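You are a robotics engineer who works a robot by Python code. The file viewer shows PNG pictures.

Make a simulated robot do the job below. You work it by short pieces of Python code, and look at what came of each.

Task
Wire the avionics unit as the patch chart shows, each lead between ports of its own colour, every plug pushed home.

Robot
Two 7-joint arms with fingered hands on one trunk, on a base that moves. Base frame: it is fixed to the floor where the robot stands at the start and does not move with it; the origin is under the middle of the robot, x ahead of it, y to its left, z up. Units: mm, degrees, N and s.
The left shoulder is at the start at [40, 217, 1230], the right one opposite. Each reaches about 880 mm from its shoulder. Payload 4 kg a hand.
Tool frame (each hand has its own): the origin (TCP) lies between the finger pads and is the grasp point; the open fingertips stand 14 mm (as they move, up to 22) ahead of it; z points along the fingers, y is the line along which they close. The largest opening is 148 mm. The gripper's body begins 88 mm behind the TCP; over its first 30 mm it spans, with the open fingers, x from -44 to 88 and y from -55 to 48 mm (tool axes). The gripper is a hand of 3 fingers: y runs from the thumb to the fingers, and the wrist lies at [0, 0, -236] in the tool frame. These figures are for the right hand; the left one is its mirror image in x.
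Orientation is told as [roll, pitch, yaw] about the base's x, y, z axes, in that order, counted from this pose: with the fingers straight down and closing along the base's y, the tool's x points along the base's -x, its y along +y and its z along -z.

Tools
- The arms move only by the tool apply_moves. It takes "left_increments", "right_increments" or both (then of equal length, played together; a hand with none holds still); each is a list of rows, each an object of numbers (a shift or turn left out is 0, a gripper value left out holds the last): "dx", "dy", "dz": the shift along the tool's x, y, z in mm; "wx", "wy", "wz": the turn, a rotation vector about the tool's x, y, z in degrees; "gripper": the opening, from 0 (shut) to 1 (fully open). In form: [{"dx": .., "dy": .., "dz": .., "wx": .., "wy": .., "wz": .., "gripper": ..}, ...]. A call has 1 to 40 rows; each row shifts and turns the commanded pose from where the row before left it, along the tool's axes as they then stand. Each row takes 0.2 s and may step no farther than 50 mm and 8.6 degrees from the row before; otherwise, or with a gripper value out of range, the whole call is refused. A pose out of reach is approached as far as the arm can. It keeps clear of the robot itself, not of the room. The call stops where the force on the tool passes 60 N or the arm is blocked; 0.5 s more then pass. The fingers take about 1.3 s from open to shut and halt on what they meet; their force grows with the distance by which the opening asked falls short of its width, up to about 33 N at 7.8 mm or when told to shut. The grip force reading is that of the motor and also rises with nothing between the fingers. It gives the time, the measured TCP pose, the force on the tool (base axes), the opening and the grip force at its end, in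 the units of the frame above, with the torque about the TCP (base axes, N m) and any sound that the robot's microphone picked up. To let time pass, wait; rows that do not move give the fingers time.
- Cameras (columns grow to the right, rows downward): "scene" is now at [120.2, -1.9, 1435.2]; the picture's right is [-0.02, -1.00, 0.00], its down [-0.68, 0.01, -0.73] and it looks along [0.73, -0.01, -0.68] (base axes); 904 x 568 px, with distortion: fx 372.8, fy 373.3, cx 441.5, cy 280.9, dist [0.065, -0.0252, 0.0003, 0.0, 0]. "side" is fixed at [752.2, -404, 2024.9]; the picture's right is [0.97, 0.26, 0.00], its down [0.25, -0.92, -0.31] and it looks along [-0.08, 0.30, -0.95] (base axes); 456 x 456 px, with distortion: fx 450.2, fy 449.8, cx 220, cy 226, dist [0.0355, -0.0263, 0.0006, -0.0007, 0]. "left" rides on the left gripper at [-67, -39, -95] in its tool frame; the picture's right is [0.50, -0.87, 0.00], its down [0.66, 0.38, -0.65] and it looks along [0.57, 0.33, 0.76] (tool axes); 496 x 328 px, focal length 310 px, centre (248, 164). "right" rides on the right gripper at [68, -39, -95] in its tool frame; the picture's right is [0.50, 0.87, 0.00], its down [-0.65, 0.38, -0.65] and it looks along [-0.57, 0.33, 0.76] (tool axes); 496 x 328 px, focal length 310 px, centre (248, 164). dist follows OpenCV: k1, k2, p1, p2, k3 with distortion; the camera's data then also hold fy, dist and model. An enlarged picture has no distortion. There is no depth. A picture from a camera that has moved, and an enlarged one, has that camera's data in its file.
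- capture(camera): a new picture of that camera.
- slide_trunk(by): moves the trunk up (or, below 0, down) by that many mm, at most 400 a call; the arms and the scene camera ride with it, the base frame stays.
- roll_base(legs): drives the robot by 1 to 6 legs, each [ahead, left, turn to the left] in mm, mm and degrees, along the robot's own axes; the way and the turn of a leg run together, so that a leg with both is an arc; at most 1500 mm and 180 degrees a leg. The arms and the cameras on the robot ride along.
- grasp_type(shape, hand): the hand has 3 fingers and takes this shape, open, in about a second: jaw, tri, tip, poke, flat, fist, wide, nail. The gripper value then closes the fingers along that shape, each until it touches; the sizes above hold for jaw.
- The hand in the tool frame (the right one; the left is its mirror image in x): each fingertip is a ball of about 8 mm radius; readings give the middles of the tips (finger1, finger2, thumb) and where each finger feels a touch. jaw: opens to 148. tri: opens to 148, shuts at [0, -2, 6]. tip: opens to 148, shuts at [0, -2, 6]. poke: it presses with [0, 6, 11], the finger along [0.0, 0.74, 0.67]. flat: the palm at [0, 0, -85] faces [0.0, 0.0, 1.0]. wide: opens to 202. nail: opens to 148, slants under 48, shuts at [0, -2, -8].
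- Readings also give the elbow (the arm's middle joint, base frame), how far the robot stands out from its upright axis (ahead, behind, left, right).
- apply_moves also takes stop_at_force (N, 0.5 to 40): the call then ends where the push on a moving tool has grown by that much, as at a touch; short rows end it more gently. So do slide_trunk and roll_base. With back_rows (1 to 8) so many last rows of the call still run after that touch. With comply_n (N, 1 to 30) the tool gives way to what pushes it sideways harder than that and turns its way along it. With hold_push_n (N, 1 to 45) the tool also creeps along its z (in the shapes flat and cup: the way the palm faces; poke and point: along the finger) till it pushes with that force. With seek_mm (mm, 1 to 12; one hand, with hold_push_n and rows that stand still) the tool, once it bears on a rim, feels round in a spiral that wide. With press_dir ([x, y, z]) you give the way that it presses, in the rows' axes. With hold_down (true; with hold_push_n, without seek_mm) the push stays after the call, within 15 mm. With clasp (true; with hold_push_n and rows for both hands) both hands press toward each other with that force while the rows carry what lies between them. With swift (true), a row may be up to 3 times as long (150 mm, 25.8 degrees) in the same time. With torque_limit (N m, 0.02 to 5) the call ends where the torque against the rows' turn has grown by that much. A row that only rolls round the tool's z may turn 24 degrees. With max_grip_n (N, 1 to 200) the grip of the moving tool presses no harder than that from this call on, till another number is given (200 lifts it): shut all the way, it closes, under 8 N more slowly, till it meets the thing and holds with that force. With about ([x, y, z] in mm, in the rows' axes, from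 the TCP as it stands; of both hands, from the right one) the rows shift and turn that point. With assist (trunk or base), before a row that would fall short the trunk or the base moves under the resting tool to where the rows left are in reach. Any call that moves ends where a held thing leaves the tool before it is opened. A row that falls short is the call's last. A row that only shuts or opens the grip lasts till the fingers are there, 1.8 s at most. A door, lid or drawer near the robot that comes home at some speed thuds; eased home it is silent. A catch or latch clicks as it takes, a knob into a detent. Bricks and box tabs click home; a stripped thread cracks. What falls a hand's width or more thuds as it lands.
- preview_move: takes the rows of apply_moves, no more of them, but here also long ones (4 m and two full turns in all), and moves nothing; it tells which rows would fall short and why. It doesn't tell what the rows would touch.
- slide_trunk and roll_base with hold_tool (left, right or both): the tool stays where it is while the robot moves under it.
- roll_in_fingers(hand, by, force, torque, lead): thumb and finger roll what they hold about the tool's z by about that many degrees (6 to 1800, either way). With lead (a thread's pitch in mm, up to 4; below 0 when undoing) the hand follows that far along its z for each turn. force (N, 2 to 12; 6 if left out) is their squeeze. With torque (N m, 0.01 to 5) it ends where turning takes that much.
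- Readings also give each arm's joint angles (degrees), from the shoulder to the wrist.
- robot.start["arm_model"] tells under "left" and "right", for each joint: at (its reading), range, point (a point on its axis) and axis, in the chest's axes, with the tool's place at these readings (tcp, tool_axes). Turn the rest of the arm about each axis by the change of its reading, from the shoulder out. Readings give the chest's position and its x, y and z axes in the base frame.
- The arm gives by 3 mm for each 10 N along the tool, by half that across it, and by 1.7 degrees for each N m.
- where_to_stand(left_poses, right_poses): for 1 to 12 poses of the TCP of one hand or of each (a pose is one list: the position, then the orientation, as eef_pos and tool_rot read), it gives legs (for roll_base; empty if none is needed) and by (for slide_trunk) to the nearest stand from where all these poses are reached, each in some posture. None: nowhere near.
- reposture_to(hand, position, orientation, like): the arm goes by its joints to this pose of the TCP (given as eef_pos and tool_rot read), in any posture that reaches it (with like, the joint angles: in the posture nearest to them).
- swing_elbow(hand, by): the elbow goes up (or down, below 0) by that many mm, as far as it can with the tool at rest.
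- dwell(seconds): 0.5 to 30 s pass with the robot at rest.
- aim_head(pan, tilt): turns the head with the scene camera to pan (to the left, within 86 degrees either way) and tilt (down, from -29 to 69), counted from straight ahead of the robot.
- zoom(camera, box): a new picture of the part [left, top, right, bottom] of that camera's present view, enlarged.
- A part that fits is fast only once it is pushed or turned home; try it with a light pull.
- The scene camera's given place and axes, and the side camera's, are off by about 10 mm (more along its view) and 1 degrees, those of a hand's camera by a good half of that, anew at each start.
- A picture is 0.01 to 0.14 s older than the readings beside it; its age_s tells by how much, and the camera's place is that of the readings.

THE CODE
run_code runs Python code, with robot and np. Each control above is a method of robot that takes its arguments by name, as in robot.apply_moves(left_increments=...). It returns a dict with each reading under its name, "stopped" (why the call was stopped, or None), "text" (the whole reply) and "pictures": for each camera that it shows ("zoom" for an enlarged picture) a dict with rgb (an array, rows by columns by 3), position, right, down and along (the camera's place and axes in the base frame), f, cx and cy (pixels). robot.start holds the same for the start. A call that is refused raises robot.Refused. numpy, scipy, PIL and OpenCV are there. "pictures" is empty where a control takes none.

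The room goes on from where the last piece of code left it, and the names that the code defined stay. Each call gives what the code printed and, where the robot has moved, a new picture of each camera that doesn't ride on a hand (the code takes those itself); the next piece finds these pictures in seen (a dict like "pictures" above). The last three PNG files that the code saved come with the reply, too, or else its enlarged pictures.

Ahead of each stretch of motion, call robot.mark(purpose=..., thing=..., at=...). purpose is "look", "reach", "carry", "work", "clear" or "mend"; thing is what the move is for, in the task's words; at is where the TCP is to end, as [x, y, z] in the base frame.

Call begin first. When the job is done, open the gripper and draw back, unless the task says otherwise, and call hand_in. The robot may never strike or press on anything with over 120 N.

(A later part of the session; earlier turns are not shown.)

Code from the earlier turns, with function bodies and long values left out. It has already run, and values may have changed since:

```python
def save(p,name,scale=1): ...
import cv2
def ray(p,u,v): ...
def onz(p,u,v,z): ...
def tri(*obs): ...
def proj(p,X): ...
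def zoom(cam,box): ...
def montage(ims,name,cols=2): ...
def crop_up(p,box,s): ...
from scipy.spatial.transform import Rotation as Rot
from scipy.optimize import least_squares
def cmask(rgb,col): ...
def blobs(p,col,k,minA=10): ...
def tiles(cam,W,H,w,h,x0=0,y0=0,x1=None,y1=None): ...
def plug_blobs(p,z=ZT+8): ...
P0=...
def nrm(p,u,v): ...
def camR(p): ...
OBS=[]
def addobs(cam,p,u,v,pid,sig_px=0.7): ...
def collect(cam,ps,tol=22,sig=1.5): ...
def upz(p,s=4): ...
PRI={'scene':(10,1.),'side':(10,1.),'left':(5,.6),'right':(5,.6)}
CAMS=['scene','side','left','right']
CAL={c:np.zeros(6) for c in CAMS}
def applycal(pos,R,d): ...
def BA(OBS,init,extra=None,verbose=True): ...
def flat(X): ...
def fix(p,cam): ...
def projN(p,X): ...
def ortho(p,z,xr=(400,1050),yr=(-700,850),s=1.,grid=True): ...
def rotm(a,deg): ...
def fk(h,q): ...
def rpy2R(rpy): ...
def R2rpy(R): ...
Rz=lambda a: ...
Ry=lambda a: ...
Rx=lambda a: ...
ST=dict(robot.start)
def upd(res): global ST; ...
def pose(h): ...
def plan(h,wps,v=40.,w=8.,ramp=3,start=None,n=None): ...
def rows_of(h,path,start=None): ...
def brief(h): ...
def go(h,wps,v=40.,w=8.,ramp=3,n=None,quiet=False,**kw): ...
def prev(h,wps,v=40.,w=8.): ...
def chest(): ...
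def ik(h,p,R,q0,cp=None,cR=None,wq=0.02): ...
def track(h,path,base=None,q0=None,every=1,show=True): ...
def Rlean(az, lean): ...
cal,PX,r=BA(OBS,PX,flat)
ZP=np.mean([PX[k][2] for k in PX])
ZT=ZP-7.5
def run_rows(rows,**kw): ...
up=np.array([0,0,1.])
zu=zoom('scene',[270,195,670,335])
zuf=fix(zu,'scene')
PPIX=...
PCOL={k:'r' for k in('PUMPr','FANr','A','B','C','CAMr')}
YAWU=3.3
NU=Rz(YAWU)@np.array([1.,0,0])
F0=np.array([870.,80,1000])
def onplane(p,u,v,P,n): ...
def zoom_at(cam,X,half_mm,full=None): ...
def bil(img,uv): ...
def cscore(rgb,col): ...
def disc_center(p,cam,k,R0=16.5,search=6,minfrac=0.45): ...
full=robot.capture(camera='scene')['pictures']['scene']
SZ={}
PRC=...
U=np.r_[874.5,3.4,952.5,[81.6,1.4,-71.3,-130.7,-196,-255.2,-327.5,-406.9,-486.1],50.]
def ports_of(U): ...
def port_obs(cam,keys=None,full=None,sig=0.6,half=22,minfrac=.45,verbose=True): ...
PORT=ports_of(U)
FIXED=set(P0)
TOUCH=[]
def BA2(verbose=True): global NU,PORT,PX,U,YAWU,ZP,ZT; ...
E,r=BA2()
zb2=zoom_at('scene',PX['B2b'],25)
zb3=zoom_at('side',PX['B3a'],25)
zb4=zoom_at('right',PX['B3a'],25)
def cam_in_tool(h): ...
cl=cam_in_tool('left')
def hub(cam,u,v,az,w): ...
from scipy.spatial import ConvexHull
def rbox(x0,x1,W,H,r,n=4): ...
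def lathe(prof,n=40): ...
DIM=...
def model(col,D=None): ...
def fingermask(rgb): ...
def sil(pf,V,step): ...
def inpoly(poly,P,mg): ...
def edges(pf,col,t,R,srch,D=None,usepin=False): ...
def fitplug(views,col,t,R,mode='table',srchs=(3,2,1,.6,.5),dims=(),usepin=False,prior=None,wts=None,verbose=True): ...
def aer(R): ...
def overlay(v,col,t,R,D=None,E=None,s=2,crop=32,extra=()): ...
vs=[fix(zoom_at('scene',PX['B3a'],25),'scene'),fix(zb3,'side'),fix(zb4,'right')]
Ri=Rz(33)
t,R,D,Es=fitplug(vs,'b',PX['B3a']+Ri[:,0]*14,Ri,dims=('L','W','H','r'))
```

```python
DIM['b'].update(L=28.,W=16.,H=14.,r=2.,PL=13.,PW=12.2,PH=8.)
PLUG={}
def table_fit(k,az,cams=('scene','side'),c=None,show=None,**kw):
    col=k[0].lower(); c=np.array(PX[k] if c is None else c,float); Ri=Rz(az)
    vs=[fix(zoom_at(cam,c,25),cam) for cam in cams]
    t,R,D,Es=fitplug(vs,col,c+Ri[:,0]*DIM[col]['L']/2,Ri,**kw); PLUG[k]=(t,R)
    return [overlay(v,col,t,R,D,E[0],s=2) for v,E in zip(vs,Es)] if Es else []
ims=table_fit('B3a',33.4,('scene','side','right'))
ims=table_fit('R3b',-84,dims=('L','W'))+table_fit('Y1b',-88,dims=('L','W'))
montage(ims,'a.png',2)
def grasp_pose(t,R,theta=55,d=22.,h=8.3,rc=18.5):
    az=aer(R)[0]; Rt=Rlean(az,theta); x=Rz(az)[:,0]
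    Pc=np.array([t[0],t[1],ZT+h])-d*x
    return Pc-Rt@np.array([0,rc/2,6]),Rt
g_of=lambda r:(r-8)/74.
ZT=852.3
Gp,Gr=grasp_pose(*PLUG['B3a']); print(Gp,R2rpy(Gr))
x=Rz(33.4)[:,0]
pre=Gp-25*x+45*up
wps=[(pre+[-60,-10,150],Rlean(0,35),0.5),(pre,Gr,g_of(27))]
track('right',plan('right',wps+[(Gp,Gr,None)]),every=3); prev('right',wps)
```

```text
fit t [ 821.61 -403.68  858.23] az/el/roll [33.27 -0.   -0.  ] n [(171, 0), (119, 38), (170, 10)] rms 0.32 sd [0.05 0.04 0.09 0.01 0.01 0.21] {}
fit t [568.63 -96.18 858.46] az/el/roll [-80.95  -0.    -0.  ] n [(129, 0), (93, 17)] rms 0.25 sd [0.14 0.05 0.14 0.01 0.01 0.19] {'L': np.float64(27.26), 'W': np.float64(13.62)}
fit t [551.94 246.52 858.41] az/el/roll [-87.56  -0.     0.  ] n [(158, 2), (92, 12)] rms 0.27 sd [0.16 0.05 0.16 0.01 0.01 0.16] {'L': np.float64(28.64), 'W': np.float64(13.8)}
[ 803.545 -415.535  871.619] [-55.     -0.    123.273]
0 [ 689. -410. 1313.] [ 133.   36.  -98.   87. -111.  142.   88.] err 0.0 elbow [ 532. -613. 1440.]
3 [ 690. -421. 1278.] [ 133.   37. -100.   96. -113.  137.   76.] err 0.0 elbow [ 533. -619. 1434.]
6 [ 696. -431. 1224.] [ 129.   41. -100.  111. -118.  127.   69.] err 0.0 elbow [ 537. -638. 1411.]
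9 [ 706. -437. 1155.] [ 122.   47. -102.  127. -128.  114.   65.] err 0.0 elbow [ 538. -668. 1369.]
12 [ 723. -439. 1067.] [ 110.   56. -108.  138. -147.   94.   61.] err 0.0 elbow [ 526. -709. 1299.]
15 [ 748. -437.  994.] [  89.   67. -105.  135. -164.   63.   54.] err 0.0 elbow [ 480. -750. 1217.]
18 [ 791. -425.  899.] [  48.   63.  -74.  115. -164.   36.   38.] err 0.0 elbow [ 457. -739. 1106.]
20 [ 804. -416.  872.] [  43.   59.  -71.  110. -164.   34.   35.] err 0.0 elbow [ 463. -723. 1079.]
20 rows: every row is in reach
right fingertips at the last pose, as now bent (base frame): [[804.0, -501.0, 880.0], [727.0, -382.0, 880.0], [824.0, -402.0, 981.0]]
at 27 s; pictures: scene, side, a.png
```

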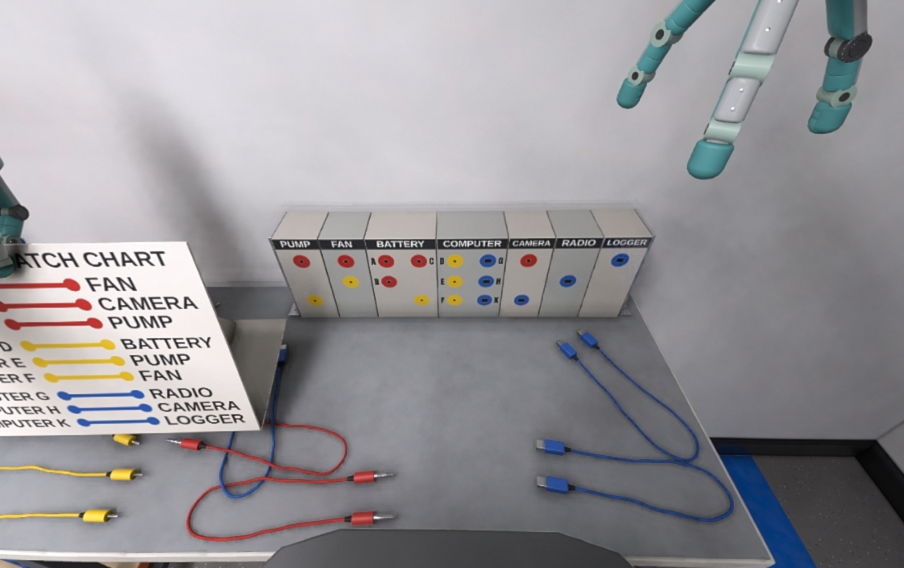

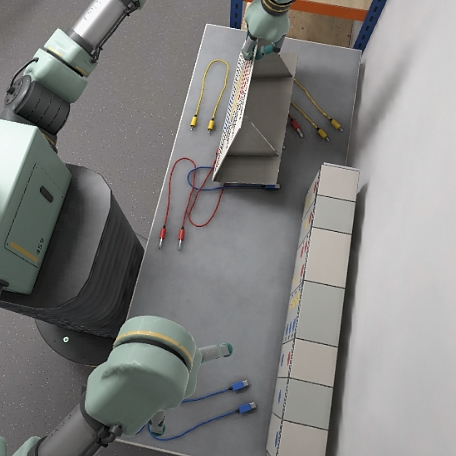

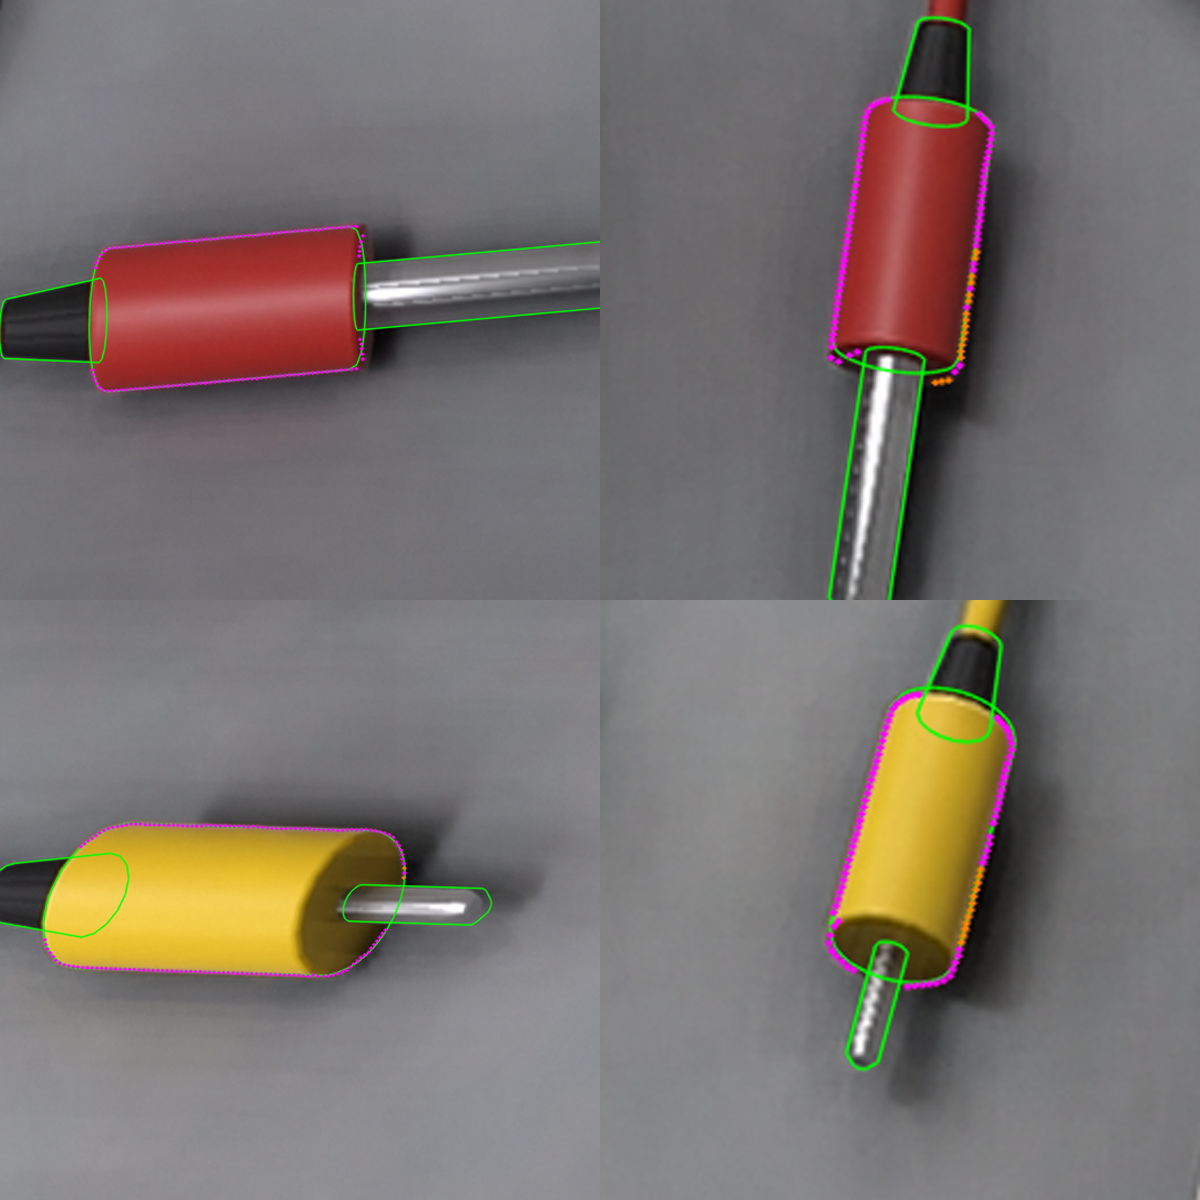

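```python
DIM['r'].update(L=28.,W=14.); DIM['y'].update(L=28.,W=14.); ZT=851.5
def ik_sw(h,p,R,q0,elz,cp=None,cR=None):
    if cp is None: cp,cR=chest()
    pl=cR.T@(p-cp); Rl=cR.T@R
    def f(q):
        a,b,P,_=fk(h,q); return np.r_[a-pl,np.degrees(Rot.from_matrix(Rl.T@b).as_rotvec())*4,0.3*((cp+cR@P[3])[2]-elz)]
    s=least_squares(f,q0,xtol=1e-5,ftol=1e-5); q=(s.x+180)%360-180
    return q,np.linalg.norm(s.fun),cp+cR@fk(h,s.x)[2][3]
def ins_pose(k,theta=60,back=0):
    Rt=Rlean(YAWU,theta); return PORT[k]-(22+back)*NU-Rt@np.array([0,9.25,6]),Rt
tests={'pickB3a':(Gp,Gr),'pickB2':grasp_pose(np.array([626,-346,858.]),Rz(88)),'K':ins_pose('K'),'LOG':ins_pose('LOG'),'H':ins_pose('H'),'CAMb':ins_pose('CAMb')}
for k,(p,R) in tests.items():
    for elz in (1000,1100,1200):
        out=[]
        for q0 in ([45,55,-70,110,-160,50,35],[45,55,-70,110,0,-50,-130]):
            q,e,el=ik_sw('right',p,R,np.array(q0,float),elz); out.append((q.round(0),round(e,1)))
        print(k,elz,el.round(0),*out)
```

```text
pickB3a 1000 [ 420. -691. 1000.] (array([  21.,   49.,  -36.,  110., -152.,   48.,    1.]), np.float64(0.0)) (array([  21.,   49.,  -36.,  110.,   53.,  -48., -154.]), np.float64(0.0))
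pickB3a 1100 [ 475. -725. 1100.] (array([  51.,   60.,  -82.,  110., -170.,   32.,   46.]), np.float64(0.0)) (array([  51.,   60.,  -82.,  110.,   26.,  -32., -117.]), np.float64(0.0))
pickB3a 1200 [ 545. -698. 1200.] (array([  88.,   53., -134.,  110.,  149.,   33.,  106.]), np.float64(0.0)) (array([  88.,   53., -134.,  110.,  -14.,  -33.,  -57.]), np.float64(0.0))
pickB2 1000 [ 381. -708. 1000.] (array([  11.,   51.,  -26.,  112., -104.,   74.,  -82.]), np.float64(0.0)) (array([  11.,   51.,  -26.,  112., -104.,   74.,  -82.]), np.float64(0.0))
pickB2 1100 [ 434. -748. 1100.] (array([ 41.,  65., -71., 112., -76.,  44., -82.]), np.float64(0.0)) (array([ 41.,  65., -71., 112., 126., -44., 121.]), np.float64(0.0))
pickB2 1200 [ 509. -729. 1200.] (array([  88.,   60., -135.,  112.,  176.,  -22.,   68.]), np.float64(0.0)) (array([  88.,   60., -135.,  112.,  -16.,   22., -123.]), np.float64(0.0))
K 1000 [ 562. -528. 1000.] (array([ 47.,  21., -69., 103., 148.,  93.,  43.]), np.float64(0.0)) (array([ 47.,  21., -68., 103.,  24., -93., -81.]), np.float64(0.0))
K 1100 [ 619. -536. 1100.] (array([ 69.,  24., -99., 103., 158.,  93.,  69.]), np.float64(0.0)) (array([ 69.,  24., -99., 103.,  33., -93., -55.]), np.float64(0.0))
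K 1200 [ 652. -491. 1200.] (array([  88.,   16., -127.,  103.,  168.,   87.,   97.]), np.float64(0.0)) (array([  88.,   16., -127.,  103.,   39.,  -87.,  -32.]), np.float64(0.0))
LOG 1000 [ 481. -650. 1000.] (array([ 32.,  40., -23., 114., 176.,  85.,  10.]), np.float64(0.0)) (array([  32.,   40.,  -23.,  114.,   46.,  -85., -121.]), np.float64(0.0))
LOG 1100 [ 496. -711. 1100.] (array([  52.,   55.,  -57.,  114., -179.,   73.,   40.]), np.float64(0.0)) (array([ 52.,  55., -57., 114.,  42., -73., -99.]), np.float64(0.0))
LOG 1200 [ 520. -721. 1200.] (array([  84.,   59., -101.,  115., -180.,   64.,   68.]), np.float64(0.0)) (array([  84.,   59., -101.,  114.,   35.,  -64.,  -77.]), np.float64(0.0))
H 1000 [ 565. -518. 1000.] (array([ 47.,  20., -60., 108., 147., 101.,  31.]), np.float64(0.0)) (array([  47.,   20.,  -60.,  108.,   30., -101.,  -86.]), np.float64(0.0))
H 1100 [ 617. -544. 1100.] (array([ 68.,  25., -89., 108., 158.,  99.,  57.]), np.float64(0.0)) (array([ 68.,  25., -89., 108.,  39., -99., -62.]), np.float64(0.0))
H 1200 [ 646. -521. 1200.] (array([  87.,   21., -115.,  108.,  169.,   92.,   83.]), np.float64(0.0)) (array([  87.,   21., -115.,  108.,   44.,  -92.,  -42.]), np.float64(0.0))
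CAMb 1000 [ 535. -586. 1000.] (array([ 43.,  31., -62., 107., 154.,  86.,  42.]), np.float64(0.0)) (array([ 43.,  31., -62., 107.,  24., -86., -89.]), np.float64(0.0))
CAMb 1100 [ 592. -602. 1100.] (array([ 67.,  35., -96., 107., 159.,  85.,  69.]), np.float64(0.0)) (array([ 67.,  35., -96., 107.,  28., -85., -62.]), np.float64(0.0))
CAMb 1200 [ 634. -562. 1200.] (array([  88.,   27., -128.,  107.,  164.,   82.,   97.]), np.float64(0.0)) (array([  88.,   27., -128.,  107.,   31.,  -82.,  -36.]), np.float64(0.0))
at 27 s; pictures: none, as the robot has not moved
```

```python
tests['pickB3b']=grasp_pose(np.array([851,-446,858.]),Rz(33))
for bx,by in [(240,0),(240,100),(160,0),(160,100),(80,-50),(80,50)]:
    print('base',bx,by)
    for k in ('pickB3a','pickB2','K','LOG'):
        p,R=tests[k]; s=''
        for elz in (1030,1100,1170):
            q,e,el=ik_sw('right',p,R,np.array([45,55,-70,80,-140,60,10.]),elz,np.array([bx,by,1229.]),Rz(3.7)); s+=' | %s e%.0f'%(q.round(0).astype(int).tolist(),e)
        print('  ',k,s)
```

```text
base 240 0
   pickB3a  | [7, 56, -7, 85, -100, 51, -60] e0 | [18, 69, -37, 85, -72, 30, -62] e0 | [62, 75, -99, 85, -12, 17, -101] e0
   pickB2  | [1, 56, 2, 82, -105, 111, -128] e0 | [7, 70, -24, 82, -77, 90, -128] e0 | [53, 79, -89, 82, -49, 75, -138] e0
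   K  | [34, 49, -50, 109, 170, 65, 43] e0 | [54, 55, -80, 109, 166, 63, 65] e0 | [78, 54, -113, 109, 162, 62, 87] e0
   LOG  | [21, 51, 3, 92, -146, 65, -18] e0 | [25, 66, -19, 92, -136, 46, 3] e0 | [50, 76, -58, 92, -135, 30, 24] e0
base 240 100
   pickB3a  | [14, 54, 3, 62, -100, 71, -87] e0 | [22, 68, -35, 62, -59, 50, -92] e0 | [66, 74, -107, 62, -7, 42, -118] e0
   pickB2  | [14, 53, 11, 55, -142, 146, -166] e0 | [19, 69, -29, 55, -89, 114, -153] e0 | [66, 74, -110, 55, -47, 99, -162] e0
   K  | [21, 54, -30, 103, -173, 50, 30] e0 | [40, 64, -62, 103, 179, 44, 58] e0 | [73, 66, -106, 103, 166, 43, 87] e0
   LOG  | [29, 46, 19, 72, -143, 75, -51] e0 | [27, 65, -11, 72, -114, 48, -31] e0 | [48, 76, -54, 72, -89, 27, -24] e0
base 160 0
   pickB3a  | [28, 50, -18, 65, -102, 57, -69] e0 | [45, 61, -60, 65, -62, 36, -74] e0 | [76, 62, -116, 65, 1, 27, -111] e0
   pickB2  | [24, 51, -11, 63, -115, 119, -136] e0 | [39, 64, -53, 63, -76, 95, -134] e0 | [74, 66, -115, 63, -39, 82, -146] e0
   K  | [42, 42, -50, 90, 179, 56, 37] e0 | [60, 47, -80, 90, 177, 51, 62] e0 | [79, 46, -112, 90, 172, 48, 89] e0
   LOG  | [40, 38, 5, 71, -154, 69, -37] e0 | [46, 56, -33, 71, -131, 46, -10] e0 | [68, 64, -75, 71, -117, 27, 9] e0
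base 160 100
   pickB3a  | [43, 36, 32, 35, -154, 93, -111] e4 | [51, 55, -59, 32, -57, 62, -105] e0 | [81, 47, -174, 34, 49, 69, -139] e3
   pickB2  | [41, 43, 25, 31, 145, -180, 149] e10 | [52, 45, 21, 12, 162, 154, 165] e0 | [78, 51, -171, 30, -5, 118, 175] e8
   K  | [35, 47, -36, 84, -164, 45, 21] e0 | [53, 55, -70, 84, -169, 36, 52] e0 | [77, 55, -109, 84, 176, 31, 89] e0
   LOG  | [50, 36, 26, 50, -160, 74, -67] e13 | [51, 49, -10, 45, -125, 57, -52] e0 | [70, 62, -74, 45, -71, 32, -47] e0
base 80 -50
   pickB3a  | [43, 35, -13, 46, -119, 64, -77] e0 | [59, 47, -73, 46, -57, 38, -78] e0 | [82, 43, -137, 46, 26, 35, -119] e0
   pickB2  | [41, 38, -10, 47, -134, 125, -142] e0 | [56, 51, -69, 47, -74, 96, -135] e0 | [81, 48, -136, 47, -20, 87, -152] e0
   K  | [50, 26, -47, 67, -178, 49, 27] e0 | [65, 33, -82, 67, -174, 43, 58] e0 | [82, 30, -116, 67, -176, 37, 91] e0
   LOG  | [54, 22, 15, 53, -170, 66, -48] e9 | [58, 40, -31, 51, -137, 48, -21] e0 | [76, 48, -82, 51, -108, 26, -1] e0
base 80 50
   pickB3a  | [53, 32, 22, 25, -147, 77, -104] e21 | [59, 34, 16, 12, -141, 73, -108] e14 | [78, 37, -173, 23, 51, 61, -125] e19
   pickB2  | [51, 36, 25, 25, 166, 148, -178] e23 | [63, 44, -80, 10, -80, 122, -167] e16 | [77, 42, -171, 22, 4, 114, -175] e21
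   K  | [47, 32, -36, 63, -163, 42, 10] e0 | [62, 40, -76, 63, -161, 31, 47] e0 | [81, 39, -116, 63, -174, 24, 93] e0
   LOG  | [60, 31, 16, 35, -157, 58, -60] e29 | [65, 32, 14, 27, -154, 55, -63] e14 | [73, 35, 2, 12, -140, 49, -69] e6
at 27 s; pictures: none, as the robot has not moved
```

```python
def jpath(h,q1,q0=None,n=10,show=True):
    cp,cR=chest(); q0=np.array(ST[h+'_joint angles'],float) if q0 is None else q0; out=[]
    for s in np.linspace(0,1,n+1):
        q=q0+(q1-q0)*s; p,R,P,_=fk(h,q); p=cp+cR@p; R=cR@R; out.append((p,R))
        if show: print(round(s,1),'tcp',p.round(0),'z',R[:,2].round(2),'thumb',(-R[:,1]).round(2),'wrist',(cp+cR@P[5]).round(0),'elbow',(cp+cR@P[3]).round(0))
    return out
Gp,Gr=grasp_pose(*PLUG['B3a']); x=Rz(33.3)[:,0]
mid=Gp-70*x+120*up
q1,e,el=ik_sw('right',mid,Gr,np.array([45,55,-70,110,30,-50,-110.]),1180); print(q1.round(0),e,el)
_=jpath('right',q1)
```

```text
[  63.   76.  -81.  130.   46.  -40. -122.] 3.536841692886324e-13 [ 416.209 -776.961 1180.   ]
0.0 tcp [ 682. -409. 1318.] z [ 0. -0. -1.] thumb [ 0.06 -1.    0.  ] wrist [ 681. -409. 1553.] elbow [ 530. -615. 1441.]
0.1 tcp [ 687. -382. 1269.] z [-0.07  0.19 -0.98] thumb [ 0.61 -0.77 -0.19] wrist [ 703. -427. 1500.] elbow [ 544. -635. 1404.]
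0.2 tcp [ 680. -345. 1236.] z [-0.16  0.42 -0.89] thumb [ 0.91 -0.3  -0.3 ] wrist [ 716. -445. 1446.] elbow [ 551. -655. 1366.]
0.3 tcp [ 670. -307. 1224.] z [-0.22  0.66 -0.72] thumb [ 0.97  0.13 -0.18] wrist [ 722. -463. 1393.] elbow [ 551. -674. 1329.]
0.4 tcp [ 668. -279. 1229.] z [-0.22  0.85 -0.48] thumb [0.95 0.31 0.11] wrist [ 719. -479. 1342.] elbow [ 545. -692. 1294.]
0.5 tcp [ 684. -268. 1240.] z [-0.11  0.97 -0.23] thumb [0.89 0.2  0.42] wrist [ 710. -496. 1294.] elbow [ 533. -710. 1262.]
0.6 tcp [ 716. -277. 1240.] z [ 0.1   0.99 -0.04] thumb [ 0.77 -0.05  0.63] wrist [ 693. -511. 1249.] elbow [ 515. -726. 1234.]
0.7 tcp [ 755. -305. 1215.] z [0.35 0.94 0.02] thumb [ 0.61 -0.24  0.76] wrist [ 672. -525. 1210.] elbow [ 494. -741. 1212.]
0.8 tcp [ 783. -348. 1159.] z [ 0.58  0.81 -0.07] thumb [ 0.45 -0.25  0.86] wrist [ 646. -538. 1176.] elbow [ 469. -754. 1195.]
0.9 tcp [ 784. -399. 1079.] z [ 0.71  0.64 -0.29] thumb [ 0.41 -0.04  0.91] wrist [ 616. -550. 1148.] elbow [ 443. -766. 1184.]
1.0 tcp [ 745. -454.  991.] z [ 0.68  0.45 -0.57] thumb [0.48 0.31 0.82] wrist [ 584. -560. 1126.] elbow [ 416. -777. 1180.]
at 27 s; pictures: none, as the robot has not moved
```

```python
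robot.mark(purpose='reach',thing='blue lead (COMPUTER K - LOGGER), first plug',at=Gp.round().tolist())
res=upd(robot.reposture_to(hand='right',position=mid.tolist(),orientation=R2rpy(Gr).tolist(),like=q1.tolist())); print(res['stopped']); brief('right'); brief('left')
RF=robot.capture(camera='right')['pictures']['right']; save(RF,'a.png',2)
port_obs('right',full=RF,minfrac=.6)
```

```text
None
right t 32.9 pos [ 745.8 -452.9  990.7] rpy [-55.1  -0.2 123.5] F [ 0.3 -0.7 -0.4] M [-0.01 -0.02 -0.04] open 148.0 gf 0.1
   q [  60.   77.  -79.  131.   45.  -40. -122.] elbow [ 414. -781. 1179.] tips [[70.6, 40.8, 5.3], [-71.1, 40.9, 5.5], [-0.1, -82.1, 6.3]] {}
left t 32.9 pos [ 648.6  288.5 1169.1] rpy [12.  -0.1 94.8] F [ 0.1  0.2 -3.2] M [ 0.02 -0.02 -0.02] open 3.5 gf 27.8
   q [ 129.   60. -119.   76. -127.  144.  -42.] elbow [ 420.  310. 1349.] tips [[-5.4, 4.1, 5.1], [4.5, 3.7, 5.0], [-0.1, -8.0, 4.5]] {'left_touch': [None, None, [-0.1, -3.2, 4.6]]}
right [('PUMPy', [-0.6, 9.1, -1.9], 0.99), ('FANy', [-0.6, 8.6, -1.5], 0.99), ('B', [-0.5, 7.8, -1.5], 1.0), ('BATy', [-0.4, 6.9, -2.0], 1.0), ('E', [-0.4, 6.4, -1.6], 1.0), ('F', [-0.4, 6.2, -2.1], 1.0), ('G', [-0.4, 5.7, -1.0], 0.83), ('H', [-0.4, 5.6, -1.6], 1.0), ('K', [-0.4, 5.5, -2.2], 1.0), ('CAMb', [-0.3, 4.6, -2.2], 1.0)]
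at 33 s; pictures: scene, side, a.png
```

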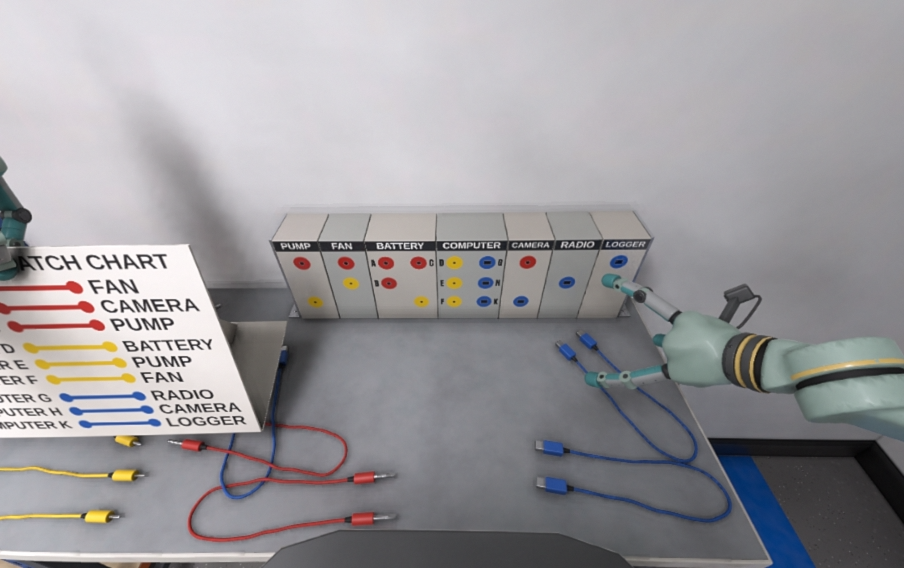

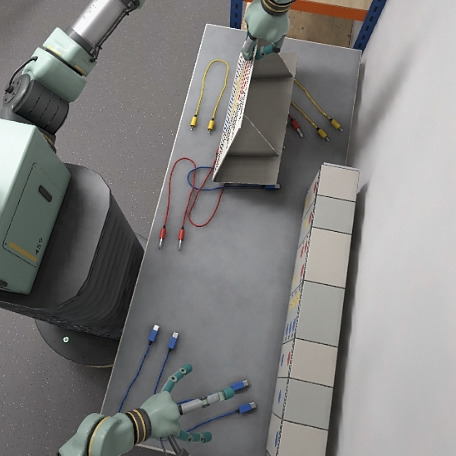

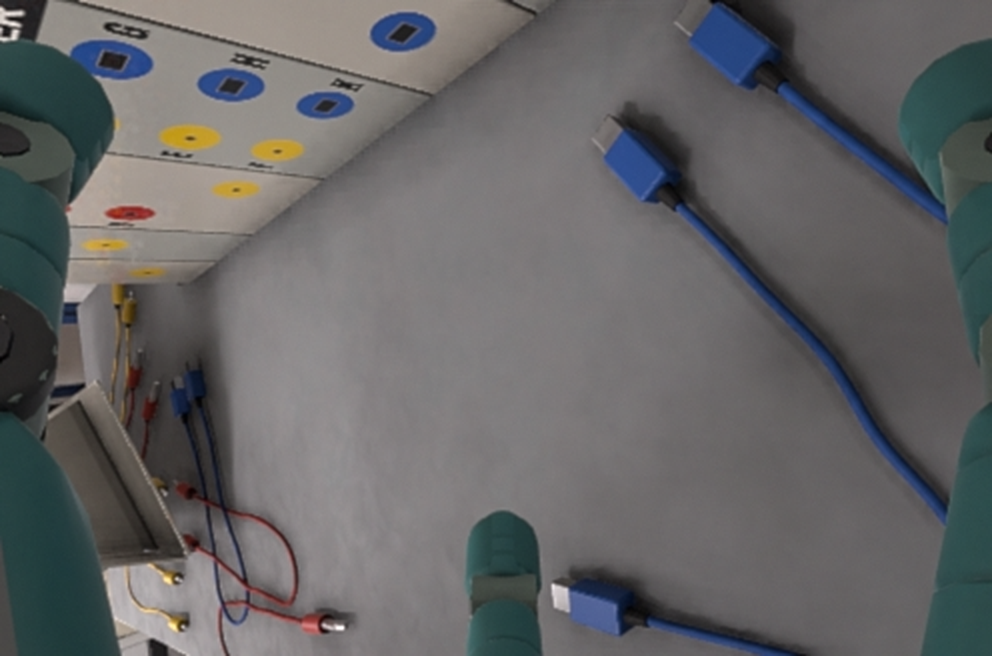

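```python
port_obs('scene',keys=['PUMPr','PUMPy','FANr','BATy','D','K','CAMr','CAMb','LOG'])
E,r=BA2(); print(E.round(2))
ims=table_fit('B3a',33.3,('right',),prior=[20,20,.01,.01,.01,30],c=np.r_[PX['B3a'][:2],ZP-1.3])+table_fit('B3a',33.3,('scene','side'))+table_fit('B3a',33.3,('scene','side','right'))
montage(ims[3:],'a.png',3)
```

```text
scene [('PUMPr', [-0.0, 0.3, -0.3], 1.0), ('PUMPy', [-0.0, 0.4, -0.3], 1.0), ('FANr', [-0.0, 0.2, -0.3], 1.0), ('BATy', [-0.0, 0.1, -0.3], 1.0), ('D', [-0.0, 0.1, -0.2], 1.0), ('K', [-0.0, 0.1, -0.4], 1.0), ('CAMr', [-0.0, 0.1, -0.3], 1.0), ('CAMb', [-0.0, 0.1, -0.3], 1.0), ('LOG', [-0.0, 0.1, -0.3], 1.0)]
scene [ 2.48  5.98  5.23  0.21 -1.47 -0.03] sd [1.29 1.59 2.04 0.08 0.08 0.07] rms 0.49 73
side [ 1.79  0.86  9.15  0.47  0.19 -0.67] sd [3.68 3.31 2.89 0.17 0.18 0.11] rms 0.29 27
left [-1.54  2.74 -2.4   0.07 -0.36 -0.06] sd [3.5  3.29 2.59 0.35 0.33 0.21] rms 0.25 7
right [-1.95 -2.81  1.38  0.6   0.09  0.12] sd [0.78 0.79 2.51 0.07 0.06 0.09] rms 0.15 37
U [ 872.31    3.7   950.42   82.61    2.64  -70.08 -129.55 -195.01 -254.48 -327.2  -407.16 -487.13   50.  ] sd [0.93 0.09 2.32 1.47] ZP 858.95 2.71 colgaps [-79.97 -72.72 -59.48 -65.46 -59.47 -72.73 -79.96 -79.96]
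[[ 0.    0.    0.    0.    0.   -0.  ]
 [-0.04 -0.03  0.06  0.03 -0.07  0.02]
 [ 0.01 -0.03  0.03  0.03 -0.01 -0.01]
 [ 0.03  0.03  0.07 -0.01  0.03 -0.03]
 [ 0.04 -0.06 -0.1   0.01 -0.    0.01]
 [-0.01  0.01 -0.01  0.   -0.01 -0.  ]
 [-0.01  0.07 -0.02 -0.01  0.01  0.  ]
 [-0.02  0.03  0.06  0.01 -0.   -0.01]
 [ 0.   -0.01 -0.09 -0.02  0.01  0.02]
 [-0.01  0.01 -0.   -0.01  0.02  0.  ]]
fit t [ 820.03 -402.81  857.65] az/el/roll [33.62 -0.    0.  ] n [(165, 9)] rms 0.35 sd [0.04 0.02 0.01 0.01 0.01 0.15] {}
fit t [ 820.55 -402.84  857.08] az/el/roll [33.36 -0.   -0.  ] n [(171, 0), (114, 38)] rms 0.26 sd [0.06 0.07 0.11 0.01 0.01 0.3 ] {}
fit t [ 820.17 -402.67  857.44] az/el/roll [33.66 -0.   -0.  ] n [(171, 0), (115, 39), (166, 30)] rms 0.34 sd [0.04 0.02 0.05 0.01 0.01 0.14] {}
at 33 s; pictures: a.png
```

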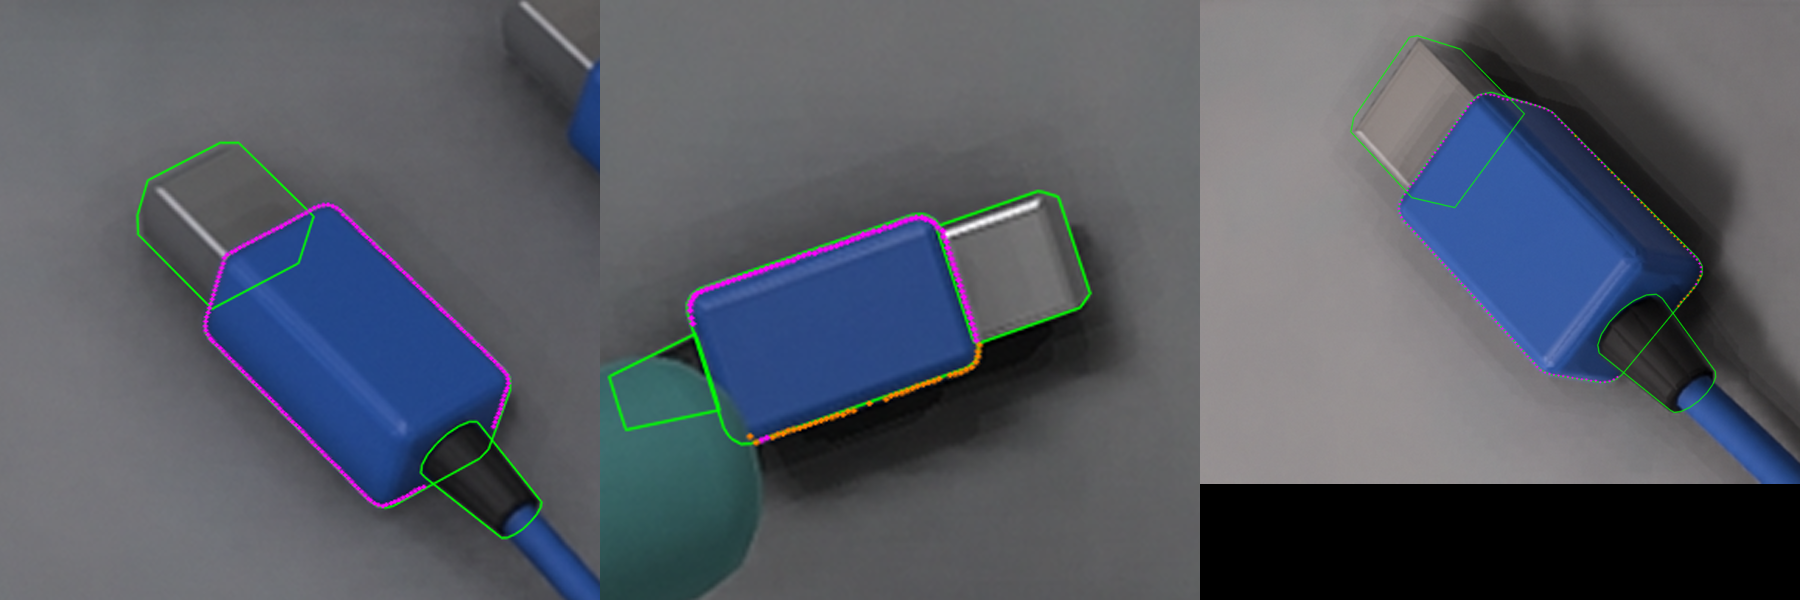

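```python
ZT=850.5
t,R=PLUG['B3a']
p1,Gr=grasp_pose(t,R,h=14,rc=24)
res=go('right',[(p1-12*x+35*up,Gr,g_of(28)),(p1,Gr,g_of(24))],v=22,ramp=3)
RF=robot.capture(camera='right')['pictures']['right']; save(RF,'a.png',2)
def tips_w(h):
    p,R=pose(h); return p+np.array(ST[h+'_fingertips'])@R.T
print('tips in plug frame',((tips_w('right')-t)@R).round(1),'target',p1)
port_obs('right',full=RF,minfrac=.6)
save(zoom_at('scene',t,40),'b.png')
```

```text
right t 35.2 pos [ 802.8 -415.9  876. ] rpy [-54.9   0.4 123.5] F [0.6 0.4 0.5] M [ 0.01 -0.02  0.01] open 38.9 gf 7.4
   q [  49.   60.  -79.  112.   28.  -34. -119.] elbow [ 469. -730. 1102.] tips [[19.4, 11.2, 5.5], [-20.5, 12.6, 4.5], [0.9, -28.5, 5.9]] {}
tips in plug frame [[-23.8 -20.9   6.4]
 [-25.3  19.    5.5]
 [ -0.6  -2.2  38.5]] target [ 803.495 -413.774  877.771]
right [('BATy', [0.2, -2.5, 0.1], 1.0), ('F', [0.1, -2.2, 0.2], 1.0), ('K', [0.1, -1.9, 0.2], 1.0), ('CAMb', [0.1, -1.6, 0.2], 1.0)]
at 35 s; pictures: scene, side, a.png, b.png
```

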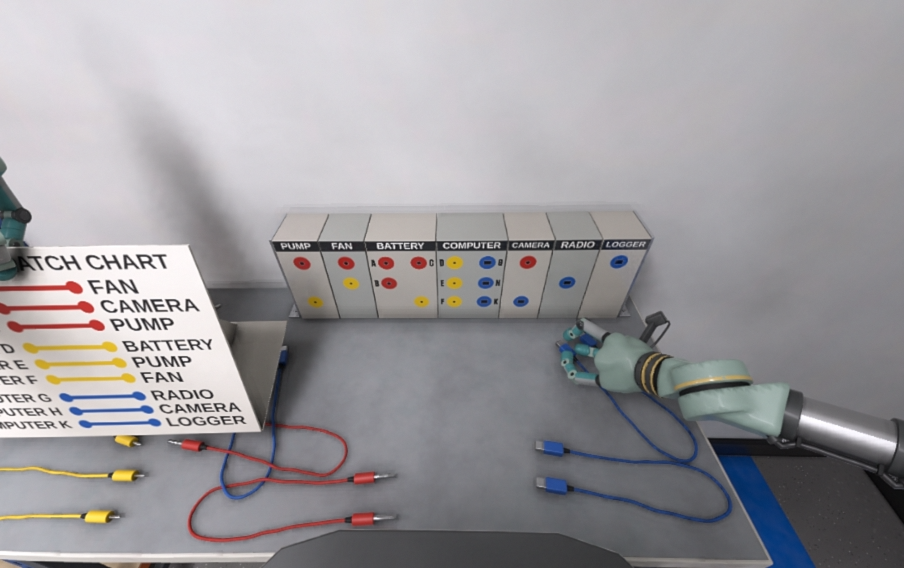

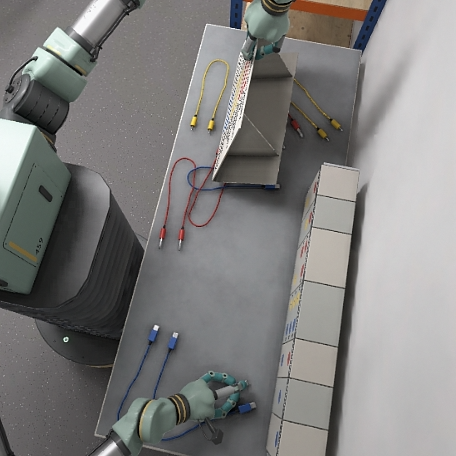

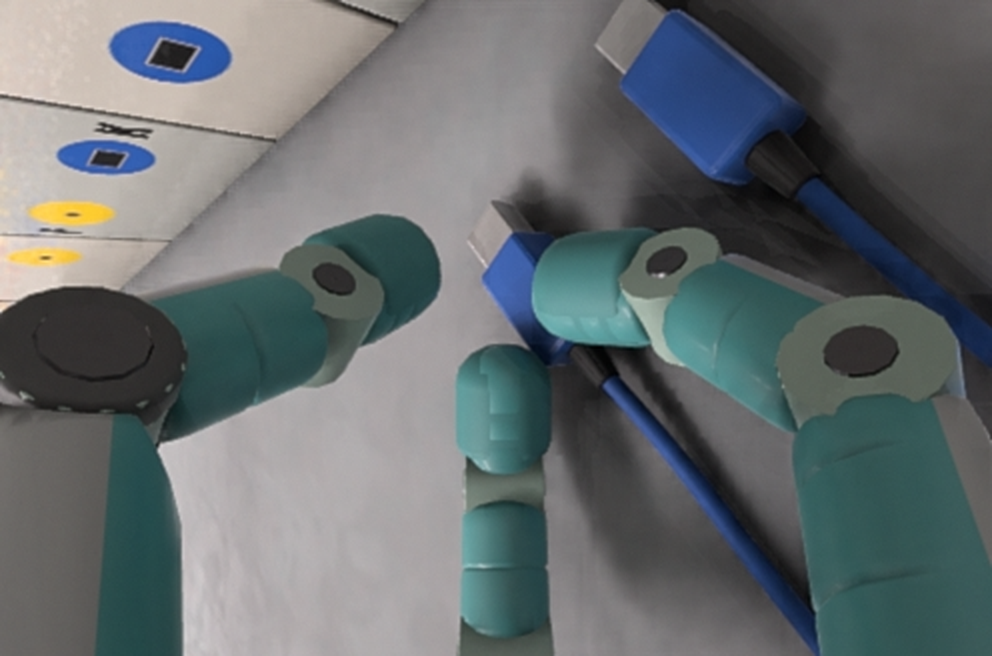

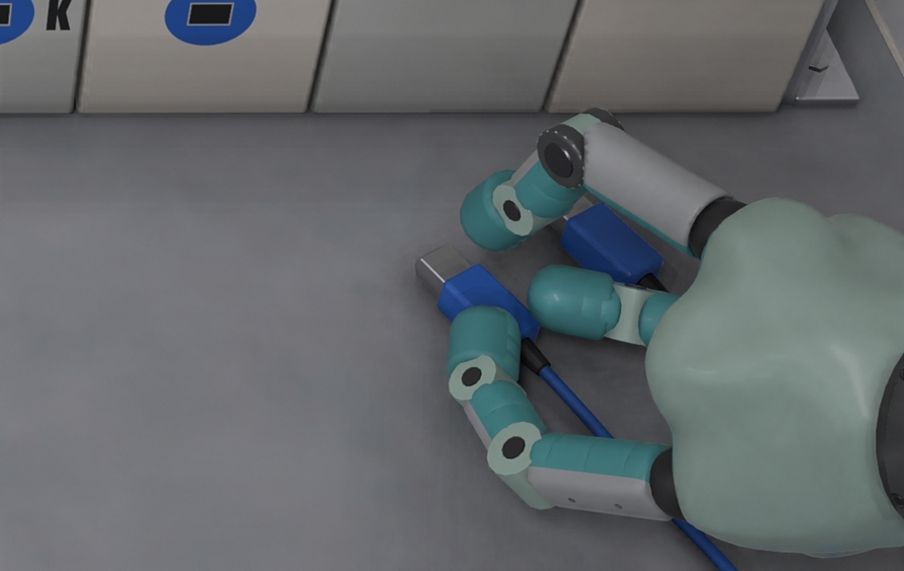

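```python
E,r=BA2(); print(E[-3:].round(2))
res=upd(robot.dwell(seconds=0.5)); brief('right')
ims=table_fit('B3a',33.5,('scene','right'),c=t-14*R[:,0])
montage(ims,'a.png',3)
t,R=PLUG['B3a']; print('tips in plug frame',((tips_w('right')-t)@R).round(1))
_=table_fit('B3b',33.5,('scene','right','side'),c=np.r_[PX['B3b'][:2],t[2]])
```

```text
scene [ 2.58  5.48  5.09  0.21 -1.45 -0.01] sd [1.29 1.55 2.03 0.08 0.08 0.07] rms 0.49 73
side [ 1.93  0.94  8.56  0.46  0.19 -0.64] sd [3.68 3.31 2.85 0.16 0.18 0.1 ] rms 0.29 27
left [-1.41  2.71 -2.87  0.08 -0.38 -0.04] sd [3.49 3.29 2.57 0.35 0.33 0.21] rms 0.24 7
right [-2.22 -2.46  1.    0.62  0.07  0.15] sd [0.77 0.76 2.49 0.07 0.05 0.08] rms 0.18 41
U [ 872.62    3.67  950.86   82.18    2.22  -70.5  -129.96 -195.41 -254.88 -327.62 -407.57 -487.53   50.  ] sd [0.9  0.08 2.3  1.44] ZP 859.22 2.7 colgaps [-79.96 -72.71 -59.47 -65.45 -59.47 -72.74 -79.95 -79.96]
[[ 0.17 -0.26 -0.25  0.    0.03  0.01]
 [-0.01  0.01 -0.   -0.    0.02  0.  ]
 [-0.17  0.26  0.15 -0.01 -0.01  0.01]]
right t 35.9 pos [ 802.7 -415.9  876.1] rpy [-54.9   0.4 123.5] F [0.2 0.  1.3] M [ 0.   -0.01  0.04] open 32.4 gf 0.0
   q [  49.   60.  -79.  112.   28.  -34. -119.] elbow [ 469. -730. 1102.] tips [[22.0, 12.0, 7.6], [-22.0, 12.5, 7.2], [0.5, -24.1, 5.2]] {}
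fit t [ 822.64 -402.76  857.38] az/el/roll [33.58  0.   -0.  ] n [(140, 5), (141, 22)] rms 0.3 sd [0.04 0.03 0.04 0.01 0.01 0.19] {}
tips in plug frame [[-24.6 -22.    4.7]
 [-25.1  22.    4.2]
 [ -5.8  -0.3  35.4]]
fit t [ 849.28 -446.74  857.22] az/el/roll [33.3  0.  -0. ] n [(131, 23), (123, 6), (112, 47)] rms 0.3 sd [0.04 0.02 0.06 0.01 0.01 0.15] {}
at 36 s; pictures: scene, side, a.png
```

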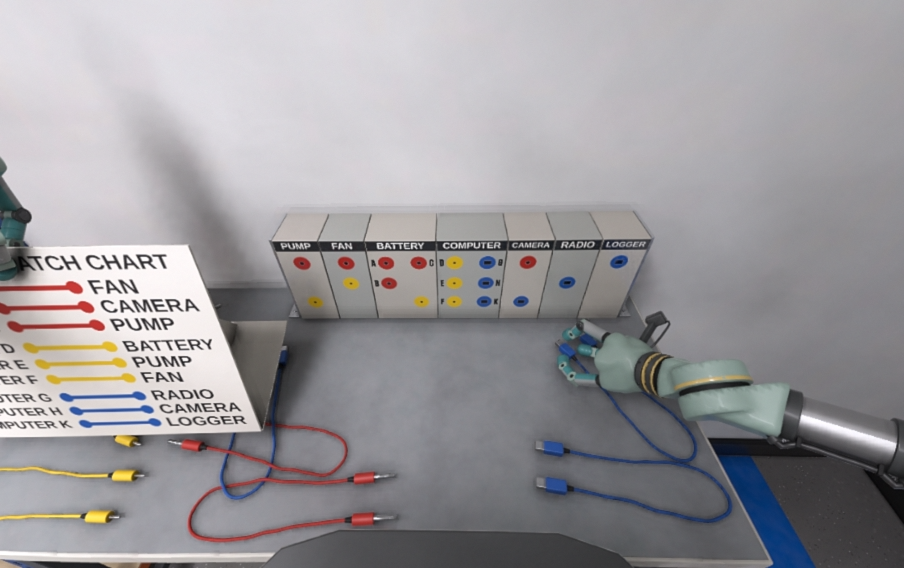

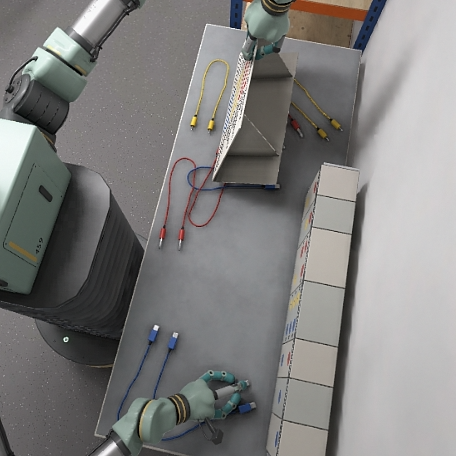

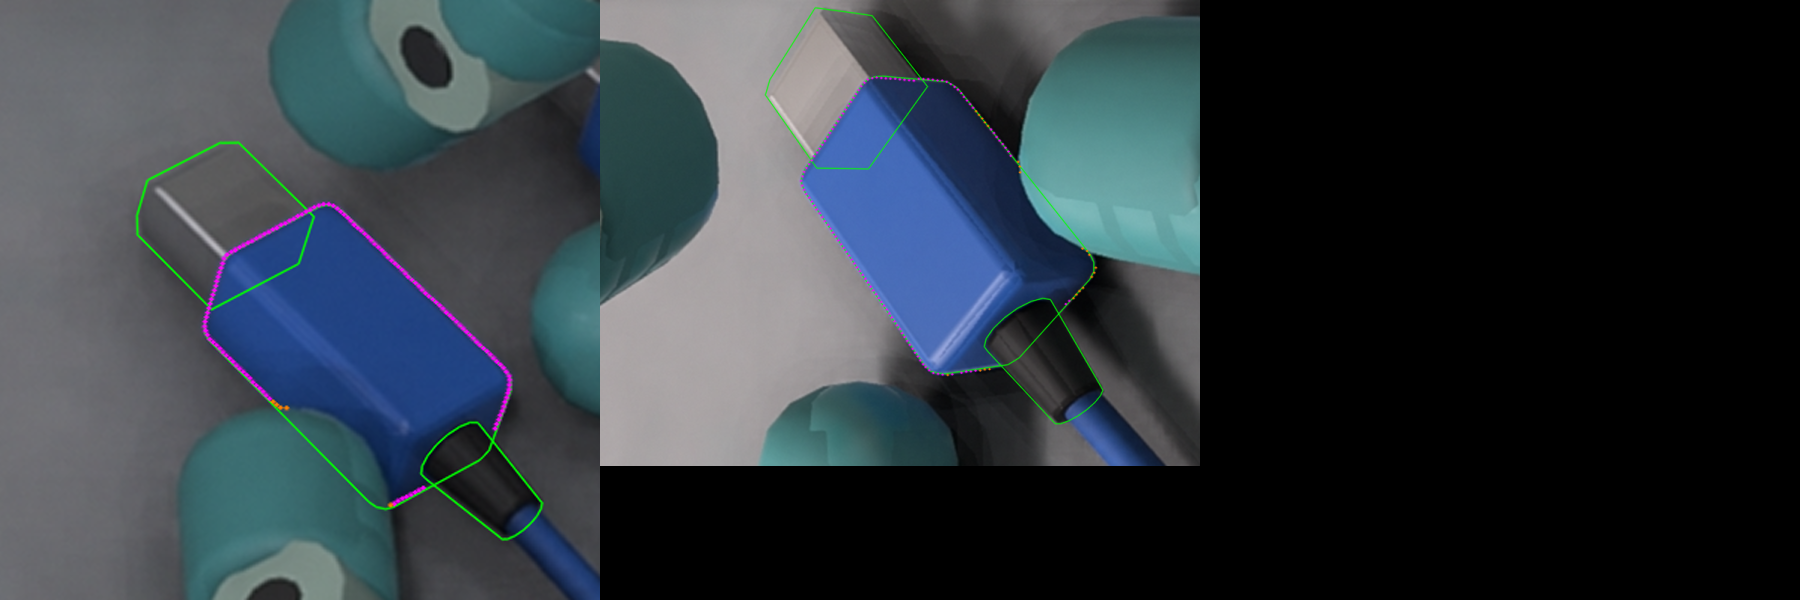

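```python
def nudge(h,dw,n=1,g=None,pad=0,quiet=False,**kw):
    p,R=pose(h); d=R.T@np.array(dw,float)/n
    row=dict(dx=float(d[0]),dy=float(d[1]),dz=float(d[2]))
    if g is not None: row['gripper']=float(g)
    rows=[dict(row) for _ in range(n)]+[dict(dx=0.) for _ in range(pad)]
    res=run_rows({h:rows},**kw)
    if not quiet: brief(h)
    return res
p,R_=pose('right'); dv=R_.T@(2.8*x-1.0*up); dd=R_.T@(-0.6*up)
rows=[dict(dx=dv[0],dy=dv[1],dz=dv[2])]+[dict(dx=dd[0],dy=dd[1],dz=dd[2]) for _ in range(11)]
res=run_rows({'right':rows},stop_at_force=3); brief('right')
print('tips in plug frame',((tips_w('right')-t)@R).round(1), tips_w('right')[:,2])
```

```text
right t 38.9 pos [ 805.4 -412.3  870.7] rpy [-54.9   0.3 123.5] F [0.2 0.1 2. ] M [-0.03  0.   -0.03] open 32.4 gf 0.0
   q [  48.   59.  -79.  111.   27.  -33. -119.] elbow [ 473. -726. 1093.] tips [[21.6, 10.3, 6.0], [-20.1, 11.4, 6.0], [0.5, -24.3, 6.6]] {'right_touch': [[23.3, 18.2, 11.1], [-23.3, 18.0, 11.0], None]}
tips in plug frame [[-20.7 -20.1   1.6]
 [-21.3  21.6   0.4]
 [ -0.3   1.1  29.4]] [858.936 857.818 886.788]
at 39 s; pictures: scene, side
```

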